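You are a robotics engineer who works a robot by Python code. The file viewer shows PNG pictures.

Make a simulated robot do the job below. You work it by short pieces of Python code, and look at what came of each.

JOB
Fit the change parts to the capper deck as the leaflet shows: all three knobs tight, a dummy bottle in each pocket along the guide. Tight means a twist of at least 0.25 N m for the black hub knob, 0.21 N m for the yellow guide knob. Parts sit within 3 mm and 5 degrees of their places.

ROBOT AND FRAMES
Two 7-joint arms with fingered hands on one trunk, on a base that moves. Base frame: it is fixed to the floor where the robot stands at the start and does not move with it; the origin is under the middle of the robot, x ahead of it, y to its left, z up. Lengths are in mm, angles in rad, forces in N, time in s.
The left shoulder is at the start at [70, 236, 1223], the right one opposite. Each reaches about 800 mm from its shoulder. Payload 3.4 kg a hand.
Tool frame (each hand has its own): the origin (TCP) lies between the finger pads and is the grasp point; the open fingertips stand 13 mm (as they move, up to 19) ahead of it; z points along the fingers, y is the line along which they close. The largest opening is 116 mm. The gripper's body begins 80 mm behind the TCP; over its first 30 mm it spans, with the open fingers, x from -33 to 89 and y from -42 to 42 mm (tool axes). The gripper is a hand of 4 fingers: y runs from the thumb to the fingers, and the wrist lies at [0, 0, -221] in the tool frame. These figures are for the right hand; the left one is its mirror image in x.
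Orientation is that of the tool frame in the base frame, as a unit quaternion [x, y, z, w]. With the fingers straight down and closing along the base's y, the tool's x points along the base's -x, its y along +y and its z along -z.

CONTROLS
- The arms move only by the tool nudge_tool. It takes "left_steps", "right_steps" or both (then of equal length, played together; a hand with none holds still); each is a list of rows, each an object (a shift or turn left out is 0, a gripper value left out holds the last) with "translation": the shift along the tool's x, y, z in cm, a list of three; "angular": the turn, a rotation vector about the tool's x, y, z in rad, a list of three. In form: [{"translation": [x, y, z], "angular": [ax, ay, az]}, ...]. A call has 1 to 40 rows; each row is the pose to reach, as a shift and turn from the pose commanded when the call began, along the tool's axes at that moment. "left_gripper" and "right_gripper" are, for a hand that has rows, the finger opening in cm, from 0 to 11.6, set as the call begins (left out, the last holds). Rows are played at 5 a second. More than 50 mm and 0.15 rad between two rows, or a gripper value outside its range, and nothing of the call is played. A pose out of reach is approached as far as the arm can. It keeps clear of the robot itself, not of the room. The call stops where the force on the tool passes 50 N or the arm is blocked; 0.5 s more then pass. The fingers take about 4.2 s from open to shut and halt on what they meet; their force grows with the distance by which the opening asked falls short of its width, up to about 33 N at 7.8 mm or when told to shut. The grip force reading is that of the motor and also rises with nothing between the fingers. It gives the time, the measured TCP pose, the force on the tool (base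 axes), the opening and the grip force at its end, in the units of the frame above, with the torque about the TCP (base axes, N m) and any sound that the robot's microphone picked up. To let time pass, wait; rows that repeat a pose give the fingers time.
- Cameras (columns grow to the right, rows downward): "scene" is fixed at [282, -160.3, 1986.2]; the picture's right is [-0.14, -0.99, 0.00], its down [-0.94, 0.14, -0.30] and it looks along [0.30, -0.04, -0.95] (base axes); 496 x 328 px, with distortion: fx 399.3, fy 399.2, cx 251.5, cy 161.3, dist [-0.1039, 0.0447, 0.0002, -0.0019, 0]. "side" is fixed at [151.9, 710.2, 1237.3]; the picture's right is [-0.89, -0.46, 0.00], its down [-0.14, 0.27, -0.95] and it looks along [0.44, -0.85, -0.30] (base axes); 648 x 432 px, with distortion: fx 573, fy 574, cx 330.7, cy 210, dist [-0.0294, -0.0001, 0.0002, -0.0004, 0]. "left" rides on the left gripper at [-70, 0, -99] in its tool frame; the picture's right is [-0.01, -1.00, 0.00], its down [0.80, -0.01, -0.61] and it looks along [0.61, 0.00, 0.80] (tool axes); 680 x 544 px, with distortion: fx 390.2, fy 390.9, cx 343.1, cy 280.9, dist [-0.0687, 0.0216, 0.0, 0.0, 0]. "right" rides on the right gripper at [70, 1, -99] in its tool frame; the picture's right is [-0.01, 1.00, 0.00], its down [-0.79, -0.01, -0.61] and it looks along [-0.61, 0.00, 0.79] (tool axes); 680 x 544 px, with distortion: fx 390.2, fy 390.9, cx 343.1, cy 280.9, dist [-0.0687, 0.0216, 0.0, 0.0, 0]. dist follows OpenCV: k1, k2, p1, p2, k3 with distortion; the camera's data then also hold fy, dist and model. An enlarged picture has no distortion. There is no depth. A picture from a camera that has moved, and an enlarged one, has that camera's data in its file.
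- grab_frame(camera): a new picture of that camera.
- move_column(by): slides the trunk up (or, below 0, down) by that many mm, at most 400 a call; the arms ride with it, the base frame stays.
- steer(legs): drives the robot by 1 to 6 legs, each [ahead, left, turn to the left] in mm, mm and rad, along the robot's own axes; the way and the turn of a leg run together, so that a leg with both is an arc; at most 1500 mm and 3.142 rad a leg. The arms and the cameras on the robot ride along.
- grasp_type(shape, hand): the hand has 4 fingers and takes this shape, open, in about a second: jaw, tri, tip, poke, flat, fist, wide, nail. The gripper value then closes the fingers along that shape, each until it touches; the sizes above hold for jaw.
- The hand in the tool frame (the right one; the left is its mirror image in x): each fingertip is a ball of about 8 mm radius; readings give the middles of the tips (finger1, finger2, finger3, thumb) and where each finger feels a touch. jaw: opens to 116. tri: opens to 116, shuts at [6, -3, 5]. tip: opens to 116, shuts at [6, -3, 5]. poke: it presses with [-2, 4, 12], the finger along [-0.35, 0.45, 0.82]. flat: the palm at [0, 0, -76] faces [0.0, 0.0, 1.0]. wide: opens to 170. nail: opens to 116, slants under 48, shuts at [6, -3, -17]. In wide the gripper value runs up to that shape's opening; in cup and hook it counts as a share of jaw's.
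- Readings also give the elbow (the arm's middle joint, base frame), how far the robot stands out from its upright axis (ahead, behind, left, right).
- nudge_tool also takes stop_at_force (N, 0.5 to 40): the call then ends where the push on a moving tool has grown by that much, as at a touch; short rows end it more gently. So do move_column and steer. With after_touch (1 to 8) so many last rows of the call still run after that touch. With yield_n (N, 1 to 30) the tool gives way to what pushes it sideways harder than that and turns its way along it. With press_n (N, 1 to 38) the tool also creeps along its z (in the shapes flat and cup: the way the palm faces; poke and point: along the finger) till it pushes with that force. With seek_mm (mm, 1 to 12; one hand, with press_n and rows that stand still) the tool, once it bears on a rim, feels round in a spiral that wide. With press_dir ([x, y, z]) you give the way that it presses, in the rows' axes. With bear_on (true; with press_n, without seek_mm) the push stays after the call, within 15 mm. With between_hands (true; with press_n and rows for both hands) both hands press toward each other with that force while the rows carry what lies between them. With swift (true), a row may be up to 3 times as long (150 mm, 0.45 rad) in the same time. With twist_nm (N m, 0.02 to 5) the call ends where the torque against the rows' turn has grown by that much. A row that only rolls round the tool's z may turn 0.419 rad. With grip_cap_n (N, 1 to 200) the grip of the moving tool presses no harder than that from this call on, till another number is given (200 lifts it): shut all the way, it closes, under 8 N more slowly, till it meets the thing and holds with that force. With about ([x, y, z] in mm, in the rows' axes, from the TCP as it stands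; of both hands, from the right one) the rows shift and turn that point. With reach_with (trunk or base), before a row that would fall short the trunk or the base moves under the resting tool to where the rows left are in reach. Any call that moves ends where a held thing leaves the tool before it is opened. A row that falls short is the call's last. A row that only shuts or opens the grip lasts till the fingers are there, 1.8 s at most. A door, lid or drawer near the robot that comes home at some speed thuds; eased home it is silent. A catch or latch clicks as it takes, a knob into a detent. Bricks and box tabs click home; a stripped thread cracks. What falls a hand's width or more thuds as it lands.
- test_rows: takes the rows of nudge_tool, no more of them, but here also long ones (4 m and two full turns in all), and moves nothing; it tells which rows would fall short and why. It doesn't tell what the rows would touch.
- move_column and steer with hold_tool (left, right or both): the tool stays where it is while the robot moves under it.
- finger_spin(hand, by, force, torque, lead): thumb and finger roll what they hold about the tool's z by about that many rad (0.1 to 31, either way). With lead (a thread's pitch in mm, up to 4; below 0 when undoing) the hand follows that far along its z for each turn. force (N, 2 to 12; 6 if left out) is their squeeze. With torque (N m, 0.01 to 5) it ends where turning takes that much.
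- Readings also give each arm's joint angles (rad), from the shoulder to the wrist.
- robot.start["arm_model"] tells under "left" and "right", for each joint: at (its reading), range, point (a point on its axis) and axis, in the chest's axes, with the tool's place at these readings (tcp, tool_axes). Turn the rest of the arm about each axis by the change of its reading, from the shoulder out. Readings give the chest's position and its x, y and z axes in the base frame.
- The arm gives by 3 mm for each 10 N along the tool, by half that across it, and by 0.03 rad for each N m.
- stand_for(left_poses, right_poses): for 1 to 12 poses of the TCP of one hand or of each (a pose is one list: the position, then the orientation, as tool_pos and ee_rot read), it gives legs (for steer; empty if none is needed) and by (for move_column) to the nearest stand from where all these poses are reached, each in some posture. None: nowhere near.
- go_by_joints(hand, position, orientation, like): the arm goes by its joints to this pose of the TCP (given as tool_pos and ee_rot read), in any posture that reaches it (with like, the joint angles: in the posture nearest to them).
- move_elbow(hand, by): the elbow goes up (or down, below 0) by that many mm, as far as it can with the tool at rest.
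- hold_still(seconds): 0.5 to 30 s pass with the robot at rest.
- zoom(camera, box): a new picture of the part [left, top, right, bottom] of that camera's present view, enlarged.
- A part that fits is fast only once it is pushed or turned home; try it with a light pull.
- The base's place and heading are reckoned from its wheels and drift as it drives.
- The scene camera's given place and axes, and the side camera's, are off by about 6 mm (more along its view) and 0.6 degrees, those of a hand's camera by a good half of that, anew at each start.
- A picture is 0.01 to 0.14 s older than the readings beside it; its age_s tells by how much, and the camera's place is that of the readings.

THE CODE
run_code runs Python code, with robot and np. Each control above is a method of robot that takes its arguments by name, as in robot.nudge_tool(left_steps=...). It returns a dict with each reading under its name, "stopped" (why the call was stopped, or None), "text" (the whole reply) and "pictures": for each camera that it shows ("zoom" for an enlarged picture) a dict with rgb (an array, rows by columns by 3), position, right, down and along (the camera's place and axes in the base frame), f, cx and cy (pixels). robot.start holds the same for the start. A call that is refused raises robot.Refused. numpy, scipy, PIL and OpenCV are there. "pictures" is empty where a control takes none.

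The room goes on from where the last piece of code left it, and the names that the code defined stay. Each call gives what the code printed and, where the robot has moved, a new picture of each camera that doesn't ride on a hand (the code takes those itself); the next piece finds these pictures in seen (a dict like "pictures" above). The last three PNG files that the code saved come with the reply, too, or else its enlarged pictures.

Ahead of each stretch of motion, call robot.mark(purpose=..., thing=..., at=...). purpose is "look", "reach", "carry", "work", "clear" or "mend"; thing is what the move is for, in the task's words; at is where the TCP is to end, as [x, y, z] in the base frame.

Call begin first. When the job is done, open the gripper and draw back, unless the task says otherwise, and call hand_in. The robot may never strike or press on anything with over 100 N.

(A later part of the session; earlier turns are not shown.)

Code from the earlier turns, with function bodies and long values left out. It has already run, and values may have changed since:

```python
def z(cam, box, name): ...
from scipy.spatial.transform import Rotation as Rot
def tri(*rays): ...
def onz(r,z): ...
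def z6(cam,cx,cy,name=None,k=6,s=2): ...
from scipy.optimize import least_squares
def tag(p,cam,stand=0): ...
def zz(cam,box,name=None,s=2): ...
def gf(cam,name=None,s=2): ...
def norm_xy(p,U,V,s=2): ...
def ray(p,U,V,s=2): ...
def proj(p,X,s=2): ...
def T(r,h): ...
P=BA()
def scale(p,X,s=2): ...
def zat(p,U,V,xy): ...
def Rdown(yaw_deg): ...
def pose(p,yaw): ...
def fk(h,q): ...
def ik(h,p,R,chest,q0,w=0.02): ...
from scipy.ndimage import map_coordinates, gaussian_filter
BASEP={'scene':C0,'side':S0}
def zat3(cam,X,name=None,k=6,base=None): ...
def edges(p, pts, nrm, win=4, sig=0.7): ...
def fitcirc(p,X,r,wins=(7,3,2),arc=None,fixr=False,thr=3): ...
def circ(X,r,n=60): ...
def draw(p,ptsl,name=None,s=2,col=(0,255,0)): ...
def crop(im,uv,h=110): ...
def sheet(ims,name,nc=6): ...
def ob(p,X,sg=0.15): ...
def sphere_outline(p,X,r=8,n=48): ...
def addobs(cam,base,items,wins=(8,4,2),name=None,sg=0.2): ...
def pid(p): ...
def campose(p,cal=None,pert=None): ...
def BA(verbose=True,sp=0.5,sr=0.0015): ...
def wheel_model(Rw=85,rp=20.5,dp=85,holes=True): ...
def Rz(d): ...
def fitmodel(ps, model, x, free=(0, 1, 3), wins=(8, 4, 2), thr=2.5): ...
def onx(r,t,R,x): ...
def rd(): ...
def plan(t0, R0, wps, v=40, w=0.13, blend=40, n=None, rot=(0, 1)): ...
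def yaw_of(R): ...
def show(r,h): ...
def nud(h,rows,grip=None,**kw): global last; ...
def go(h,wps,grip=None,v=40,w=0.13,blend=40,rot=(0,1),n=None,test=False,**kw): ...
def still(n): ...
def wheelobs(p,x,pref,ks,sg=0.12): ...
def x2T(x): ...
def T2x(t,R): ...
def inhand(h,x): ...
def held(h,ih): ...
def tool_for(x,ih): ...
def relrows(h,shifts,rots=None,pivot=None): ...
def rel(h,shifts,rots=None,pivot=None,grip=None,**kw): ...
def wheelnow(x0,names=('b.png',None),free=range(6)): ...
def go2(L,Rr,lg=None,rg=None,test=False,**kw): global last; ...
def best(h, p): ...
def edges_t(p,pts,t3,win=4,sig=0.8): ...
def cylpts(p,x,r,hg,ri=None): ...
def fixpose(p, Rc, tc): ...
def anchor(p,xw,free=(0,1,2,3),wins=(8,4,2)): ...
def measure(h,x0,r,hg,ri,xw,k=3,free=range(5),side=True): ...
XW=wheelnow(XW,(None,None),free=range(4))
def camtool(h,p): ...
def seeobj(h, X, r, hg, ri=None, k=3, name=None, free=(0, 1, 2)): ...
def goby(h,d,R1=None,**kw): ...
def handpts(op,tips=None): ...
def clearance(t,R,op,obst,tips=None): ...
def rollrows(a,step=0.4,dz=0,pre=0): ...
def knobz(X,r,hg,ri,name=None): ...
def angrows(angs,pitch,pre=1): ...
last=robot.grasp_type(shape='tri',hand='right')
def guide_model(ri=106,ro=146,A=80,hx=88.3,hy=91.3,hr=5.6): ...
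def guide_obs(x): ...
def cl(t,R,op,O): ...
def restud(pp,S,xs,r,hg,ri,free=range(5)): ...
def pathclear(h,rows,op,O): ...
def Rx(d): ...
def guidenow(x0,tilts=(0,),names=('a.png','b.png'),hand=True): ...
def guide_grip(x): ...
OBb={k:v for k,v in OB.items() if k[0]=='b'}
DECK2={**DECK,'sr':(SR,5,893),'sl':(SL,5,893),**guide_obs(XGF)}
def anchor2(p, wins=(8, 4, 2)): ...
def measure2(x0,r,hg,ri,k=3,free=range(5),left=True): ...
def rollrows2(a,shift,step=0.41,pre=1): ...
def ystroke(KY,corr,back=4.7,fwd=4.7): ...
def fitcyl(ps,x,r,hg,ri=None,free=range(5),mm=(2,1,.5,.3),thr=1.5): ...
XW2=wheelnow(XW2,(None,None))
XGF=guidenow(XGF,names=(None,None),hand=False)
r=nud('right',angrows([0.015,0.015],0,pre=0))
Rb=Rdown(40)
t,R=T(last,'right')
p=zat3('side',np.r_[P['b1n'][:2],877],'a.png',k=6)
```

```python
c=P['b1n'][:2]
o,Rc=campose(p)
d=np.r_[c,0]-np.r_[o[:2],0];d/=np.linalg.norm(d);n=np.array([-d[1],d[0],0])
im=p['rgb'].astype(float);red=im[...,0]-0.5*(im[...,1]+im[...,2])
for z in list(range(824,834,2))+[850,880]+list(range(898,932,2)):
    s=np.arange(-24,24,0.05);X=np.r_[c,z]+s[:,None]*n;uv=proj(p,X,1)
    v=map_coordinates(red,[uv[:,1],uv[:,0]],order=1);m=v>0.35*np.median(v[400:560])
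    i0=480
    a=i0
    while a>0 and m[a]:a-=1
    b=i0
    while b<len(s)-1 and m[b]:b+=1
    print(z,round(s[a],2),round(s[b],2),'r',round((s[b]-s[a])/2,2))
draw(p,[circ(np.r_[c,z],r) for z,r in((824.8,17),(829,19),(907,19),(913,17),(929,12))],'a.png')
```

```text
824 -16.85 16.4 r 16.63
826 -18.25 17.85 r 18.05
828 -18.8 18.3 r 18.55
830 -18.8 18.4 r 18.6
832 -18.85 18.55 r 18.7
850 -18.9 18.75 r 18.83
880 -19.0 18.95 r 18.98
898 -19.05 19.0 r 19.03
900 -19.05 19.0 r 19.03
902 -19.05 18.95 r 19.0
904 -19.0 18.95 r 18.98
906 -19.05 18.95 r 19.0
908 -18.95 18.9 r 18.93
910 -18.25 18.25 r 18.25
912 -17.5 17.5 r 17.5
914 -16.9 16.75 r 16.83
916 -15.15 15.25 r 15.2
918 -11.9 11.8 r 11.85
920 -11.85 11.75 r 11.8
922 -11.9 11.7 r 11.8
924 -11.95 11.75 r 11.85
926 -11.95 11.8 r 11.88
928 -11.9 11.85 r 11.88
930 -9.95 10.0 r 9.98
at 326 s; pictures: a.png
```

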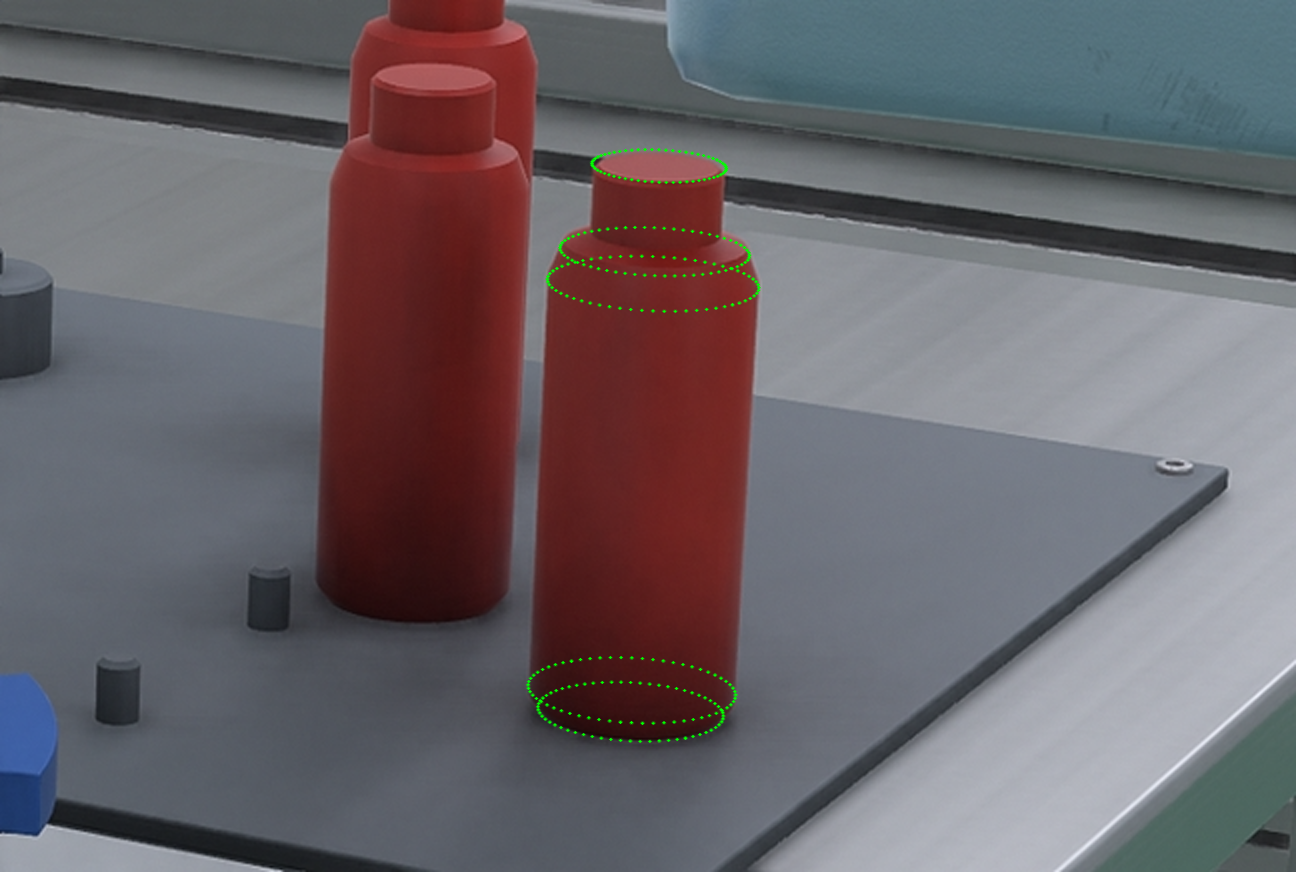

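```python
Rb=Rdown(48)
t,R=T(last,'right')
robot.mark(purpose='clear',thing='yellow guide knob (right)',at=[float(t[0]),float(t[1]),940.])
nud('right',still(1),grip=22)
print(last['right_fingertips'])
tg=np.r_[P['b2n'][:2],950]
robot.mark(purpose='reach',thing='dummy bottle (first)',at=[float(tg[0]),float(tg[1]),904.])
go('right',[np.r_[t[:2],962],np.r_[tg[:2],972],(tg,Rb)],grip=42,blend=[45,25])
b=gf('right','a.png')
```

```text
t=327.1 right pos[ 691.3 -272.1  893.4] yaw 37.81 zaxis[-1.94  5.68] F[0.2, 0.4, 0.3] M[-0.03, 0.0, 0.01] open 22.1 gf 0.1 q[0.705, 0.778, -0.88, 1.901, -2.115, 1.742, 1.766] stopped=None
    left_mean force: [0.04, 0.0, 0.09]
    right_mean force: [0.39, 0.78, -0.99]
    right joints allow a turn about the tool's z of: [1.396, -4.887]
[[19.2, 19.6, 5.5], [-18.7, 19.2, 4.3], [-19.1, -19.9, 4.6], [18.1, -19.3, 4.6]]
t=329.8 right pos[ 582.8 -505.4  949.9] yaw 48.01 zaxis[-0.81  1.83] F[0.1, 0.2, 0.2] M[-0.01, 0.02, 0.01] open 41.4 gf 0.1 q[0.607, 1.864, -0.92, 2.15, -1.522, 1.196, 1.093] stopped=None
    right joints allow a turn about the tool's z of: [1.92, -4.014]
at 330 s; pictures: scene, side, a.png
```

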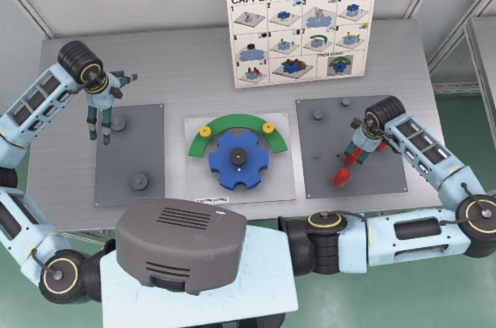

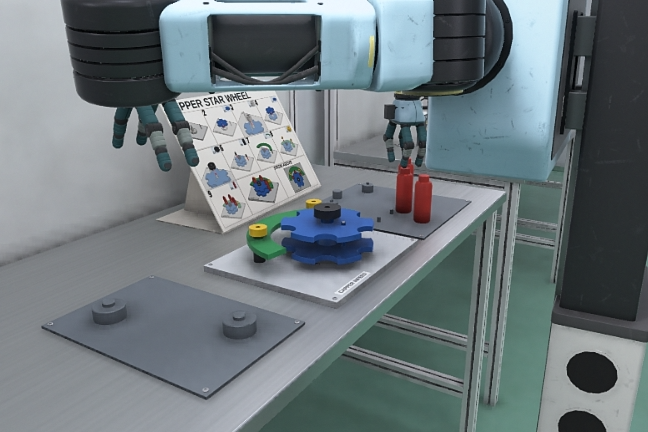

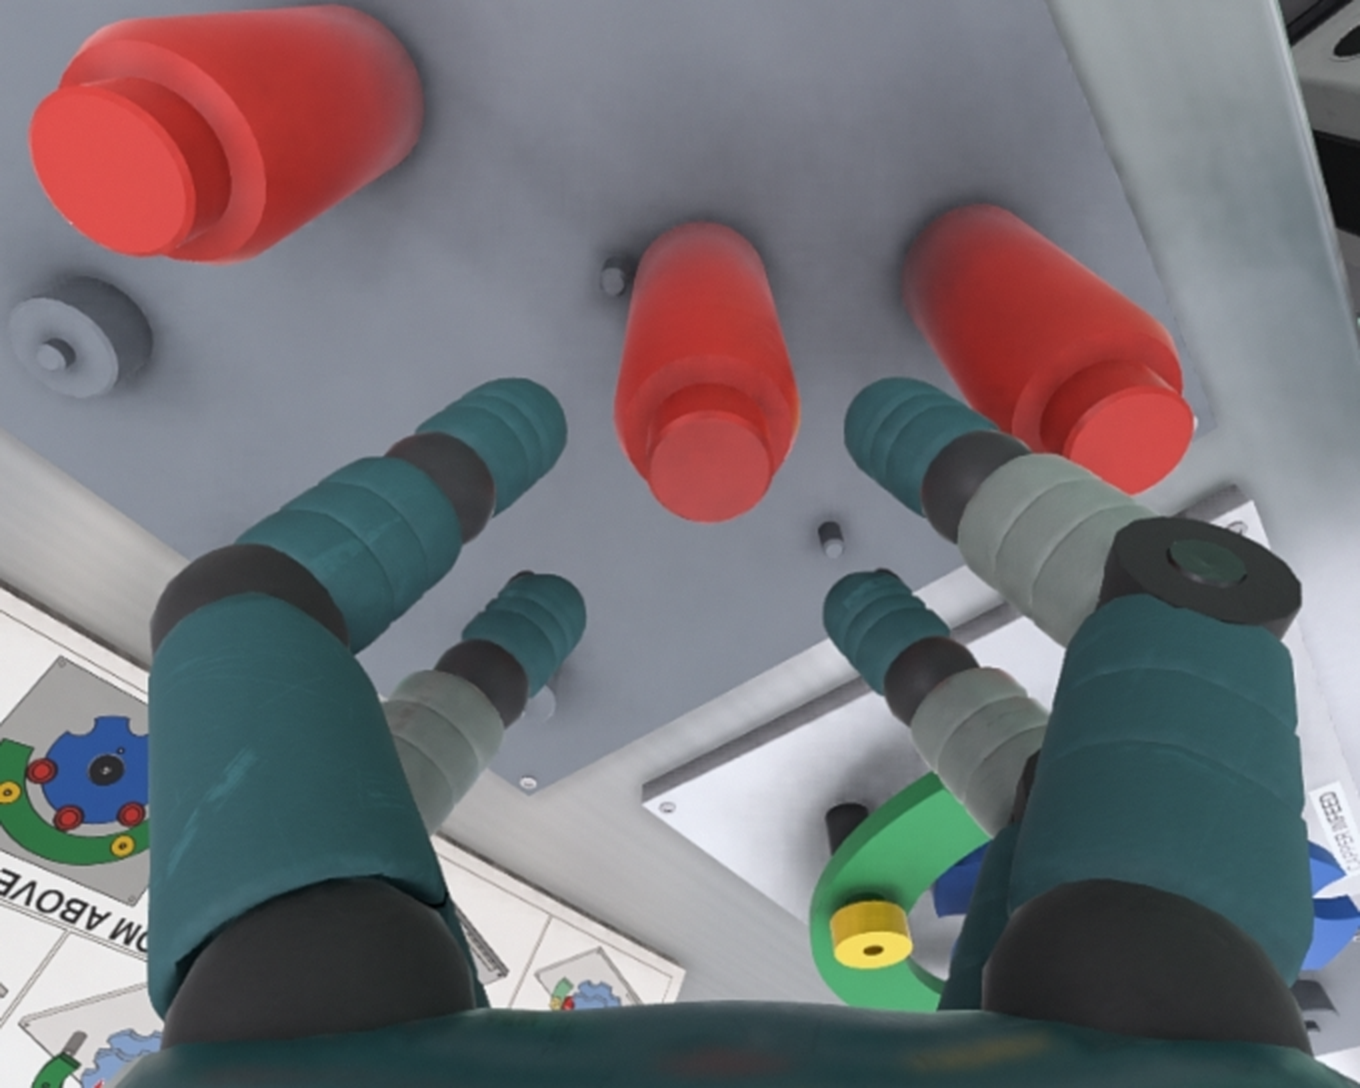

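```python
def botpts(p,x):
    # x: foot centre + tilts (deg)
    R=Rot.from_rotvec(np.radians([x[3],x[4],0])).as_matrix();o=R.T@(campose(p)[0]-x[:3]);a0=np.arctan2(o[1],o[0]);D=np.hypot(*o[:2])
    c=lambda t:np.c_[np.cos(t),np.sin(t),0*t];pts=[];tn=[]
    th=a0+np.pi+np.linspace(-1.6,1.6,24);pts.append(11.85*c(th)+[0,0,104]);tn.append(c(th+np.pi/2))
    th=a0+np.linspace(-1.2,1.2,10);pts.append(11.85*c(th)+[0,0,103.7]);tn.append(c(th+np.pi/2))
    da=np.arccos(19/D);tb=a0+np.linspace(-da,da,24)*0.9
    steep=o[2]/(D-19)>1.6
    pts.append(19*c(tb)+[0,0,3] if steep else 17*c(tb));tn.append(c(tb+np.pi/2))
    for a in(a0-da,a0+da):
        pts.append(19*c(np.full(24,a))+np.outer(np.linspace(5,80,24),[0,0,1]));tn.append(np.tile([0,0,1.],(24,1)))
    return np.vstack(pts)@R.T+x[:3],np.vstack(tn)@R.T
def redpic(p):
    q=dict(p);q.pop('sm',None);im=p['rgb'].astype(float);return q
def fitbot(ps,x,free=range(5),mm=(2,1,.5,.3),thr=1.5):
    x=np.array(x,float);free=list(free)
    for w in mm:
        sc=[scale(p,x[:3]+[0,0,50],1) for p in ps]
        E=[edges_t(p,*botpts(p,x),max(1.5,w/s)) for p,s in zip(ps,sc)]
        def f(y):
            xx=x.copy();xx[free]+=y
            return np.concatenate([(((proj(p,botpts(p,xx)[0],1)-e)*n).sum(1))[s>thr]*k for p,(e,n,s),k in zip(ps,E,sc)])
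        so=least_squares(f,np.zeros(len(free)),loss='cauchy',f_scale=max(0.1,w/8),bounds=(-2*w-1,2*w+1));x[free]+=so.x
    print('  bot',[p['cam'] for p in ps],x,'med',round(float(np.median(np.abs(so.fun))),2),'n',int((np.abs(so.fun)<0.15).sum()),'/',len(so.fun))
    return x
def seebot(x0,name='a.png',free=(0,1,2),k=2.2):
    b=gf('right');p=zat3('right',np.array(x0[:3])+[0,0,60],k=k,base=b)
    x=fitbot([p],x0,free=(0,1),mm=(4,2,1));x=fitbot([p],x,free=free,mm=(2,1,.5,.3))
    draw(p,[botpts(p,x)[0]],name,s=1);return x[:3]-camtool('right',b)[0],x
off,x=seebot(np.r_[P['b2n'][:2],824.8,0,0]);print('offset',off,'tcp',camtool('right',b)[0],T(last,'right')[0])
XW3=wheelnow(XW2,names=('b.png',None));XG3=guidenow(XGF,names=(None,'c.png'),hand=False)
print(XW2,XGF)
```

```text
bot ['right'] [ 579.73 -503.38  824.8     0.      0.  ] med 0.09 n 62 / 96
  bot ['right'] [ 579.94 -502.97  822.74    0.      0.  ] med 0.11 n 68 / 99
offset [  -1.25   -0.3  -127.42] tcp [ 581.2  -502.66  950.16] [ 582.8 -505.4  949.9]
wheel [ 611.79 -174.7   895.73  174.84    0.05    0.01] (0.23, 414) hub [ 611.72 -174.57  914.36]
guide [ 611.81 -173.81  875.9   355.38    0.02    0.11] (0.19, 265)
  hole bottoms [array([707.15, -89.92, 865.74]), array([ 692.45, -271.92,  865.72])]
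[ 611.8  -174.7   895.74  174.84    0.04    0.02] [ 611.82 -173.82  875.82  355.39    0.04    0.06]
at 330 s; pictures: a.png, b.png, c.png
```

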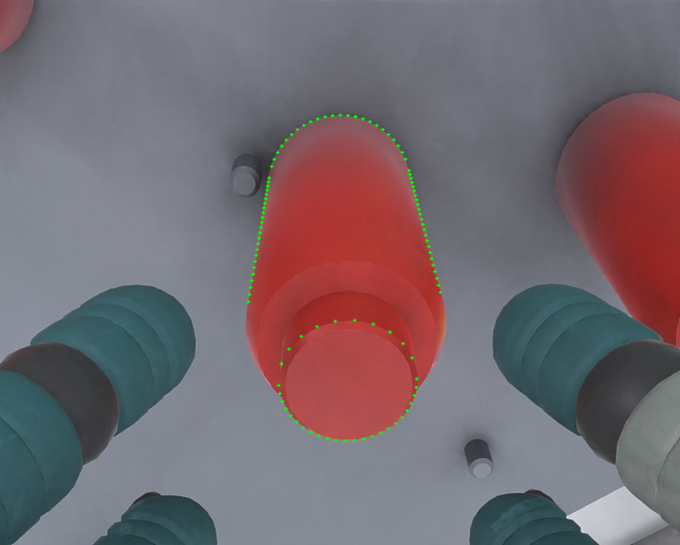

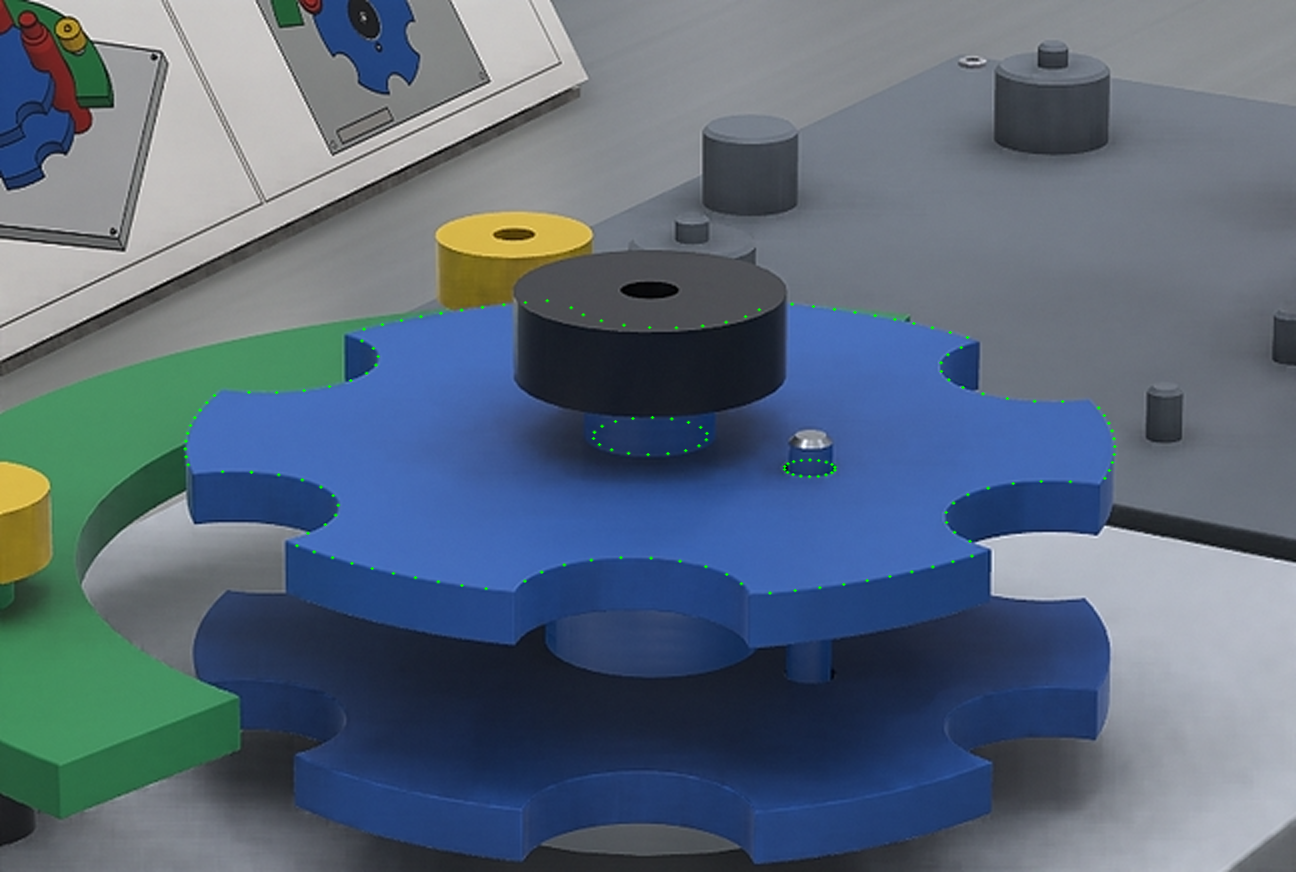

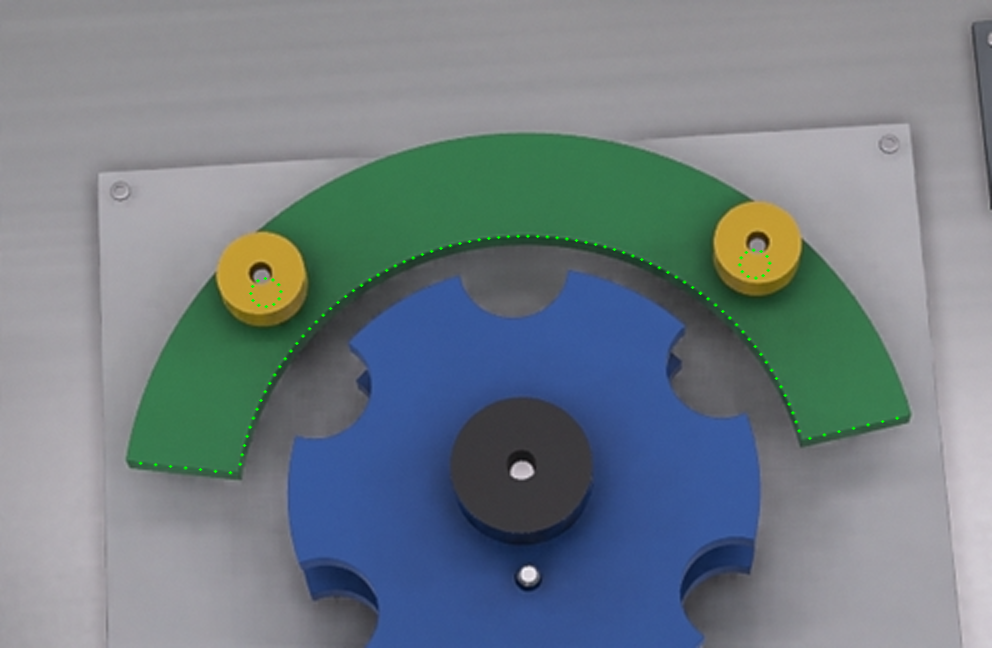

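```python
goby('right',np.array([-1.35,-0.5,-46.5]),v=25)
print(last['right_fingertips'])
off,x=seebot(np.r_[x[:2],824,0,0],k=1.7);print('offset',off)
ps=zat3('side',np.r_[P['b2n'][:2],880],'b.png',k=6)
```

```text
t=331.2 right pos[ 580.3 -505.9  902.6] yaw 48.01 zaxis[-1.83 -0.81] F[0.2, -0.8, 0.1] M[0.0, 0.02, 0.02] open 41.4 gf 0.0 q[0.536, 1.791, -0.984, 2.108, -1.63, 1.1, 1.126] stopped=None
    right joints allow a turn about the tool's z of: [1.745, -4.014]
[[19.2, 28.9, 4.6], [-18.7, 29.2, 5.0], [-19.1, -29.3, 5.1], [18.7, -29.1, 5.5]]
  bot ['right'] [ 580.27 -503.71  824.      0.      0.  ] med 0.04 n 69 / 83
  bot ['right'] [ 580.53 -503.31  822.14    0.      0.  ] med 0.06 n 84 / 105
offset [  0.14   0.61 -79.43]
at 331 s; pictures: scene, side, a.png, b.png
```

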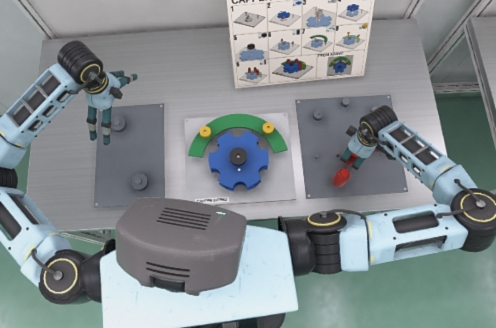

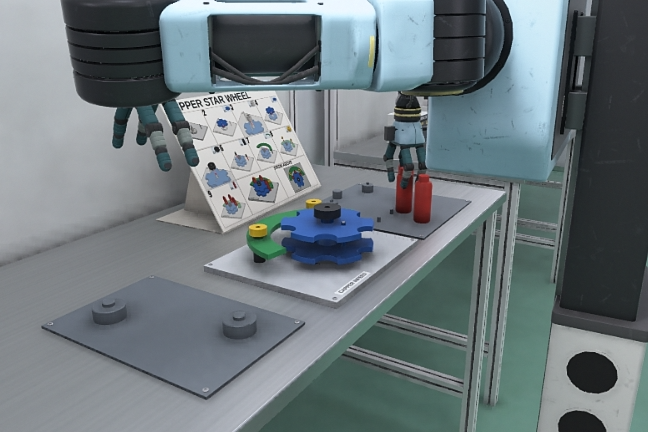

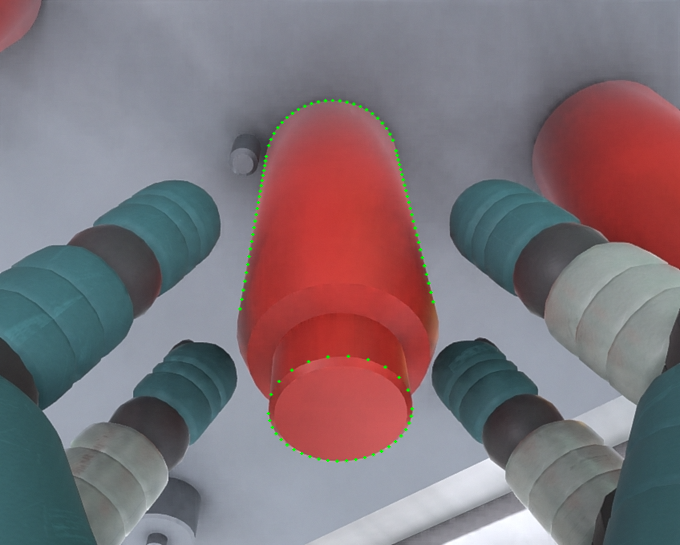

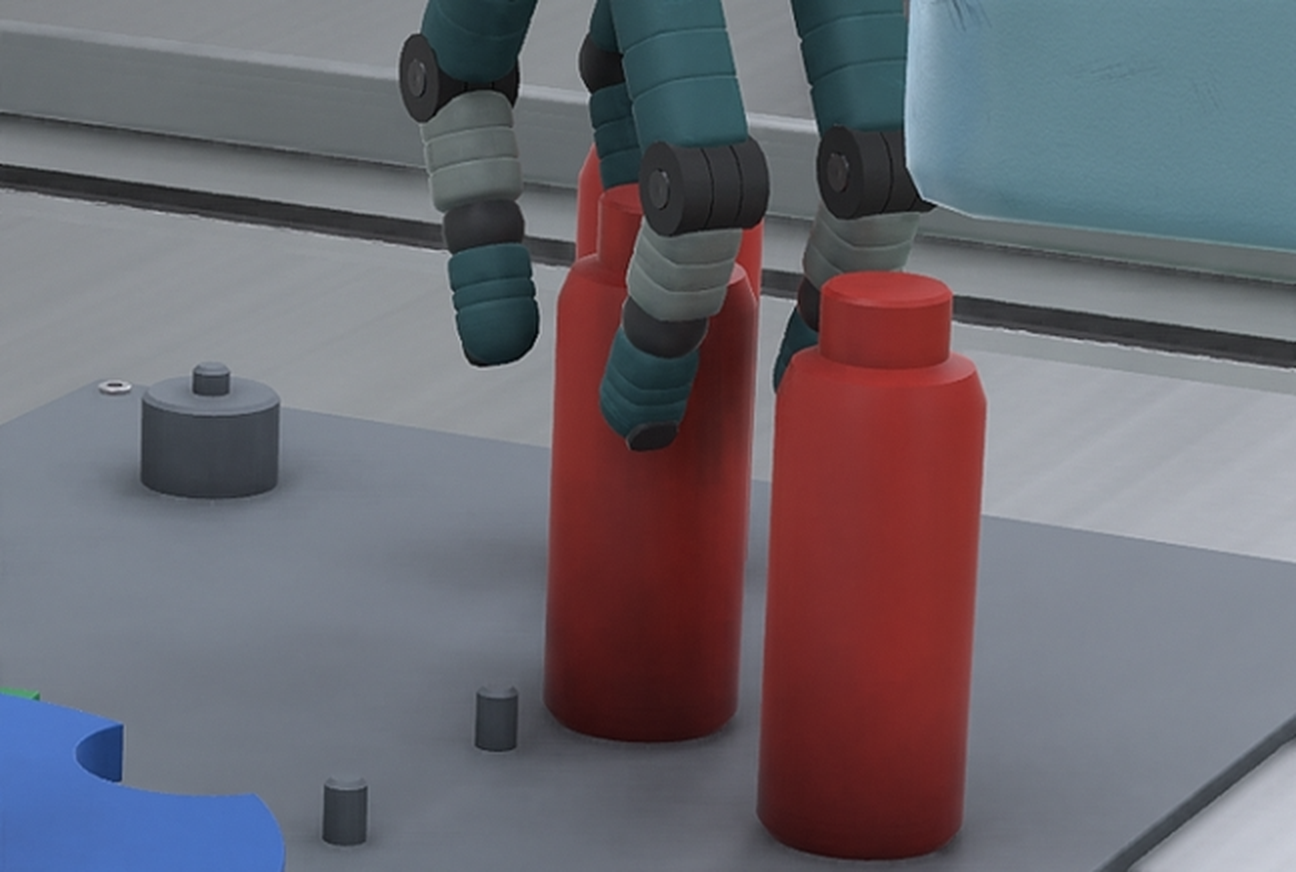

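```python
rel('right',[[0,0.3,2]]*6,grip=0,grip_cap_n=12)
print(last['right_fingertips'])
off,x=seebot(np.r_[x[:2],824,0,0],k=1.7,free=range(5));print('offset',off)
ps=zat3('side',np.r_[P['b2n'][:2],880],'b.png',k=6)
```

```text
t=332.9 right pos[ 580.4 -504.4  904.3] yaw 48.01 zaxis[-1.83 -0.81] F[0.2, 0.3, 0.0] M[0.03, 0.0, 0.0] open 16.2 gf 8.7 q[0.539, 1.792, -0.981, 2.112, -1.627, 1.105, 1.126] stopped=None
    left_mean force: [0.09, -0.03, 0.06]
    right_mean force: [-0.01, 0.03, 0.14]
    right_touch: [[15.1, 13.7, 3.8], [-15.3, 13.1, 3.6], [-15.4, -11.2, 4.1], [15.2, -9.6, 4.1]]
    right joints allow a turn about the tool's z of: [1.745, -4.014]
[[18.7, 17.1, 4.3], [-19.1, 17.4, 4.1], [-19.1, -14.4, 3.5], [19.5, -13.7, 3.5]]
  bot ['right'] [ 581.25 -503.61  824.      0.      0.  ] med 0.2 n 38 / 80
  bot ['right'] [ 581.5  -503.73  823.53   -1.05   -0.66] med 0.06 n 69 / 89
offset [  0.51  -0.01 -81.24]
at 333 s; pictures: scene, side, a.png, b.png
```

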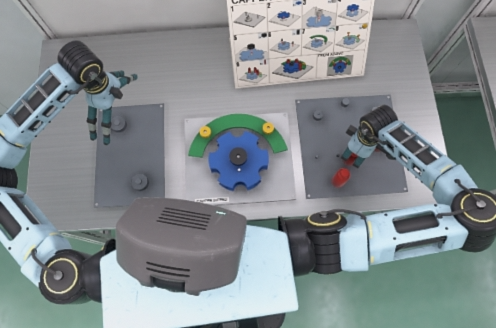

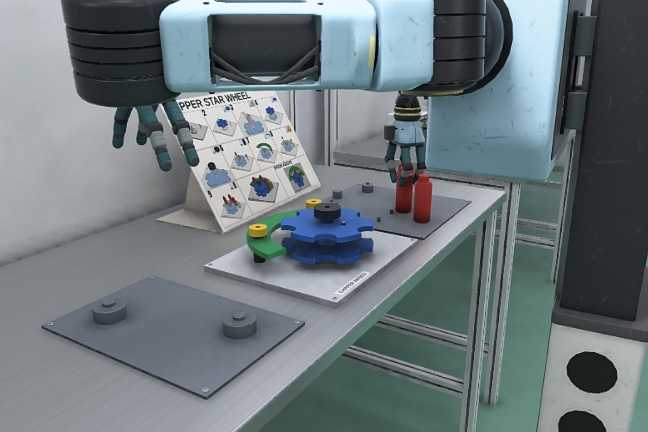

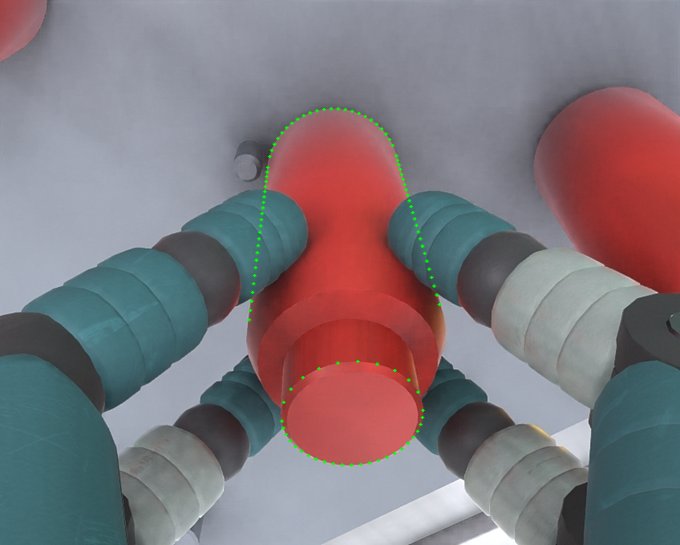

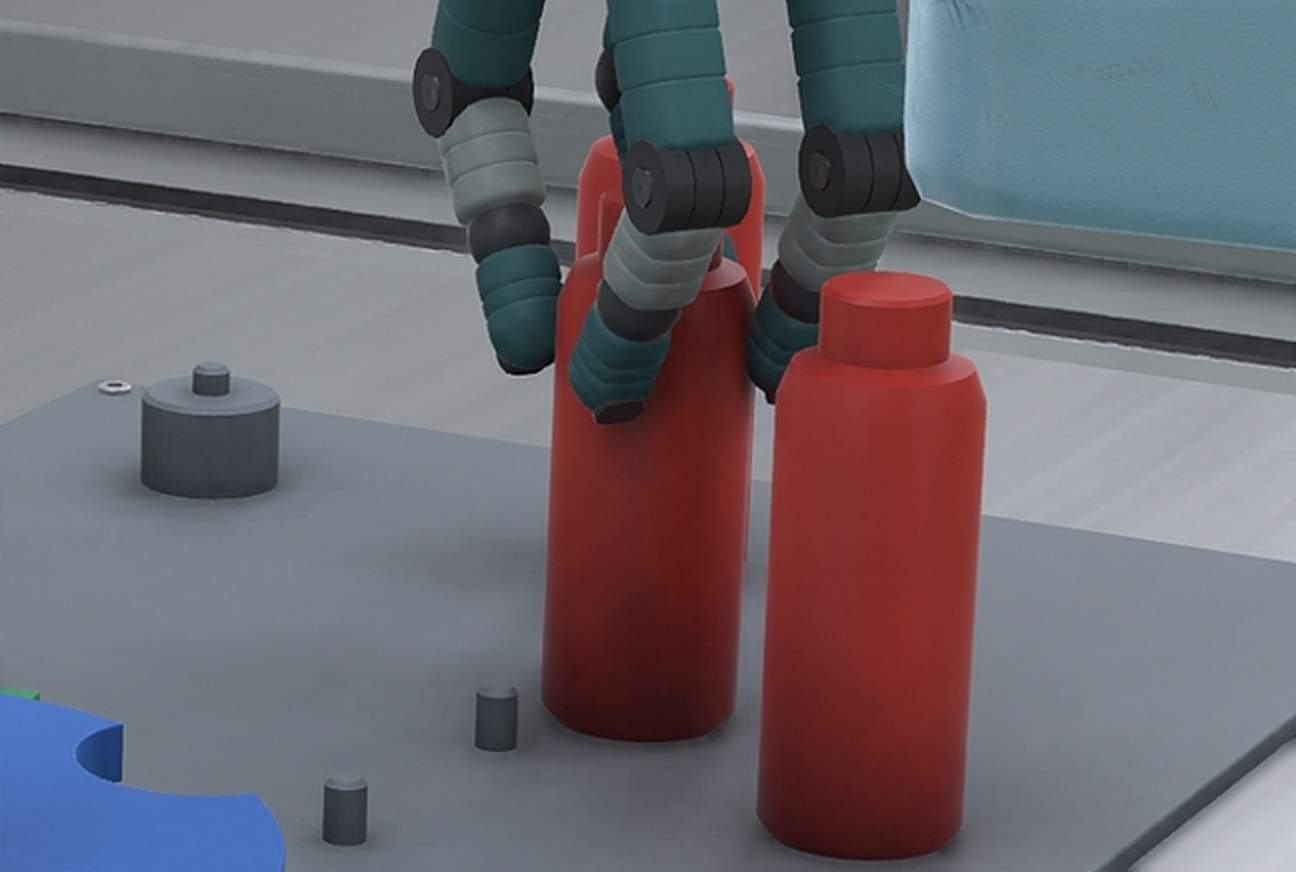

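```python
def pocket(a,X): 
    th=np.radians(X[3]-180+a);return X[:2]+85*np.array([np.cos(th),np.sin(th)])
def gaps(c,a):
    out=[]
    for X in (XW2,XW):
        th=np.radians(X[3]-180+a);pc=pocket(a,X);ph=th+np.pi+np.linspace(-1,1,61)*np.arccos(10/85)
        out.append(np.linalg.norm(pc+20*np.c_[np.cos(ph),np.sin(ph)]-c[:2],axis=1).min()-19)
    return np.array(out+[105-np.linalg.norm(c[:2]-XGF[:2])-19])
PK={}
for a in (60,0,-60):
    c0=(pocket(a,XW)+pocket(a,XW2))/2
    g=np.arange(-2,2.01,.1);best=max(((gaps(c0+[i,j],a).min()-0.02*np.hypot(i,j),i,j) for i in g for j in g));PK[a]=c0+best[1:];print(a,c0,PK[a],gaps(PK[a],a))
t,R=T(last,'right')
tg=np.r_[PK[60]-off[:2],984]
wps=[np.r_[t[:2],1000],np.array([692,-240,1008.]),(tg,R)]
go('right',wps,blend=[55,70],test=True)
```

```text
60 [ 660.33 -105.07] [ 660.93 -104.27] [0.74 0.71 0.86]
0 [ 696.4  -182.04] [ 696.7  -182.04] [0.7  0.77 0.72]
-60 [ 647.78 -251.76] [ 647.68 -251.36] [0.49 0.5  0.57]
15 every row is in reach
right fingertips at the last pose, as now bent (base frame): [[635.0, -107.0, 982.0], [660.0, -79.0, 982.0], [684.0, -101.0, 982.0], [658.0, -128.0, 982.0]]
at 333 s; pictures: scene, side
```

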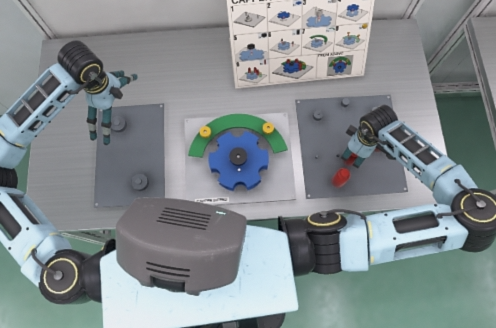

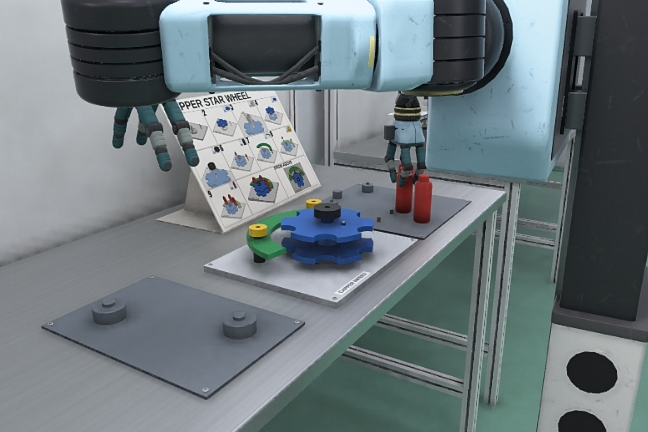

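```python
robot.mark(purpose='carry',thing='dummy bottle (first)',at=[float(PK[60][0]),float(PK[60][1]),912.5])
go('right',wps,blend=[55,70])
def measbot(x0,k=1.8):
    cen=np.array(x0[:3])+[0,0,50]
    b=gf('right','a.png');A=anchor2(b);ph=fixpose(zat3('right',cen,k=k,base=b),*A);ps=zat3('side',cen-[0,0,10],k=4.5)
    x=fitbot([ph],x0,free=(0,1),mm=(4,2,1));x=fitbot([ph],x,mm=(2,1,.5))
    x=fitbot([ph,ps],x)
    draw(ph,[botpts(ph,x)[0]],'b.png',s=2);draw(ps,[botpts(ps,x)[0]],'c.png')
    return x
t,R=T(last,'right');print(last['right_fingertips'])
xb=measbot(np.r_[t+off,0,0]);print(xb,PK[60],gaps(xb,60))
```

```text
t=337.3 right pos[ 660.1 -104.1  986.2] yaw 47.90 zaxis[ 0.81 -1.83] F[0.6, -0.2, 0.2] M[-0.03, 0.0, 0.03] open 14.7 gf 11.7 q[1.271, 0.412, -1.319, 1.868, -1.803, 1.77, 2.126] stopped=None
    right_touch: [[15.4, 12.7, 4.2], [-14.6, 12.8, 3.9], [-14.8, -12.2, 4.6], [15.0, -10.2, 3.8]]
    right joints allow a turn about the tool's z of: [0.873, -5.061]
[[18.8, 15.8, 4.2], [-19.2, 16.2, 4.6], [-19.1, -14.4, 3.5], [20.1, -12.4, 3.6]]
  anchor [ 1.17  0.91 -0.11 -0.06  0.    0.  ] (0.22, 191)
  bot ['right'] [ 659.59 -102.8   904.96    0.      0.  ] med 0.3 n 30 / 91
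  bot ['right'] [ 659.58 -103.07  905.26   -0.57   -0.03] med 0.06 n 63 / 84
  bot ['right', 'side'] [ 659.43 -103.38  906.77   -0.27   -0.31] med 0.06 n 97 / 131
[ 659.43 -103.38  906.77   -0.27   -0.31] [ 660.93 -104.27] [-1.   -0.11  0.98]
at 337 s; pictures: scene, side, a.png, b.png, c.png
```

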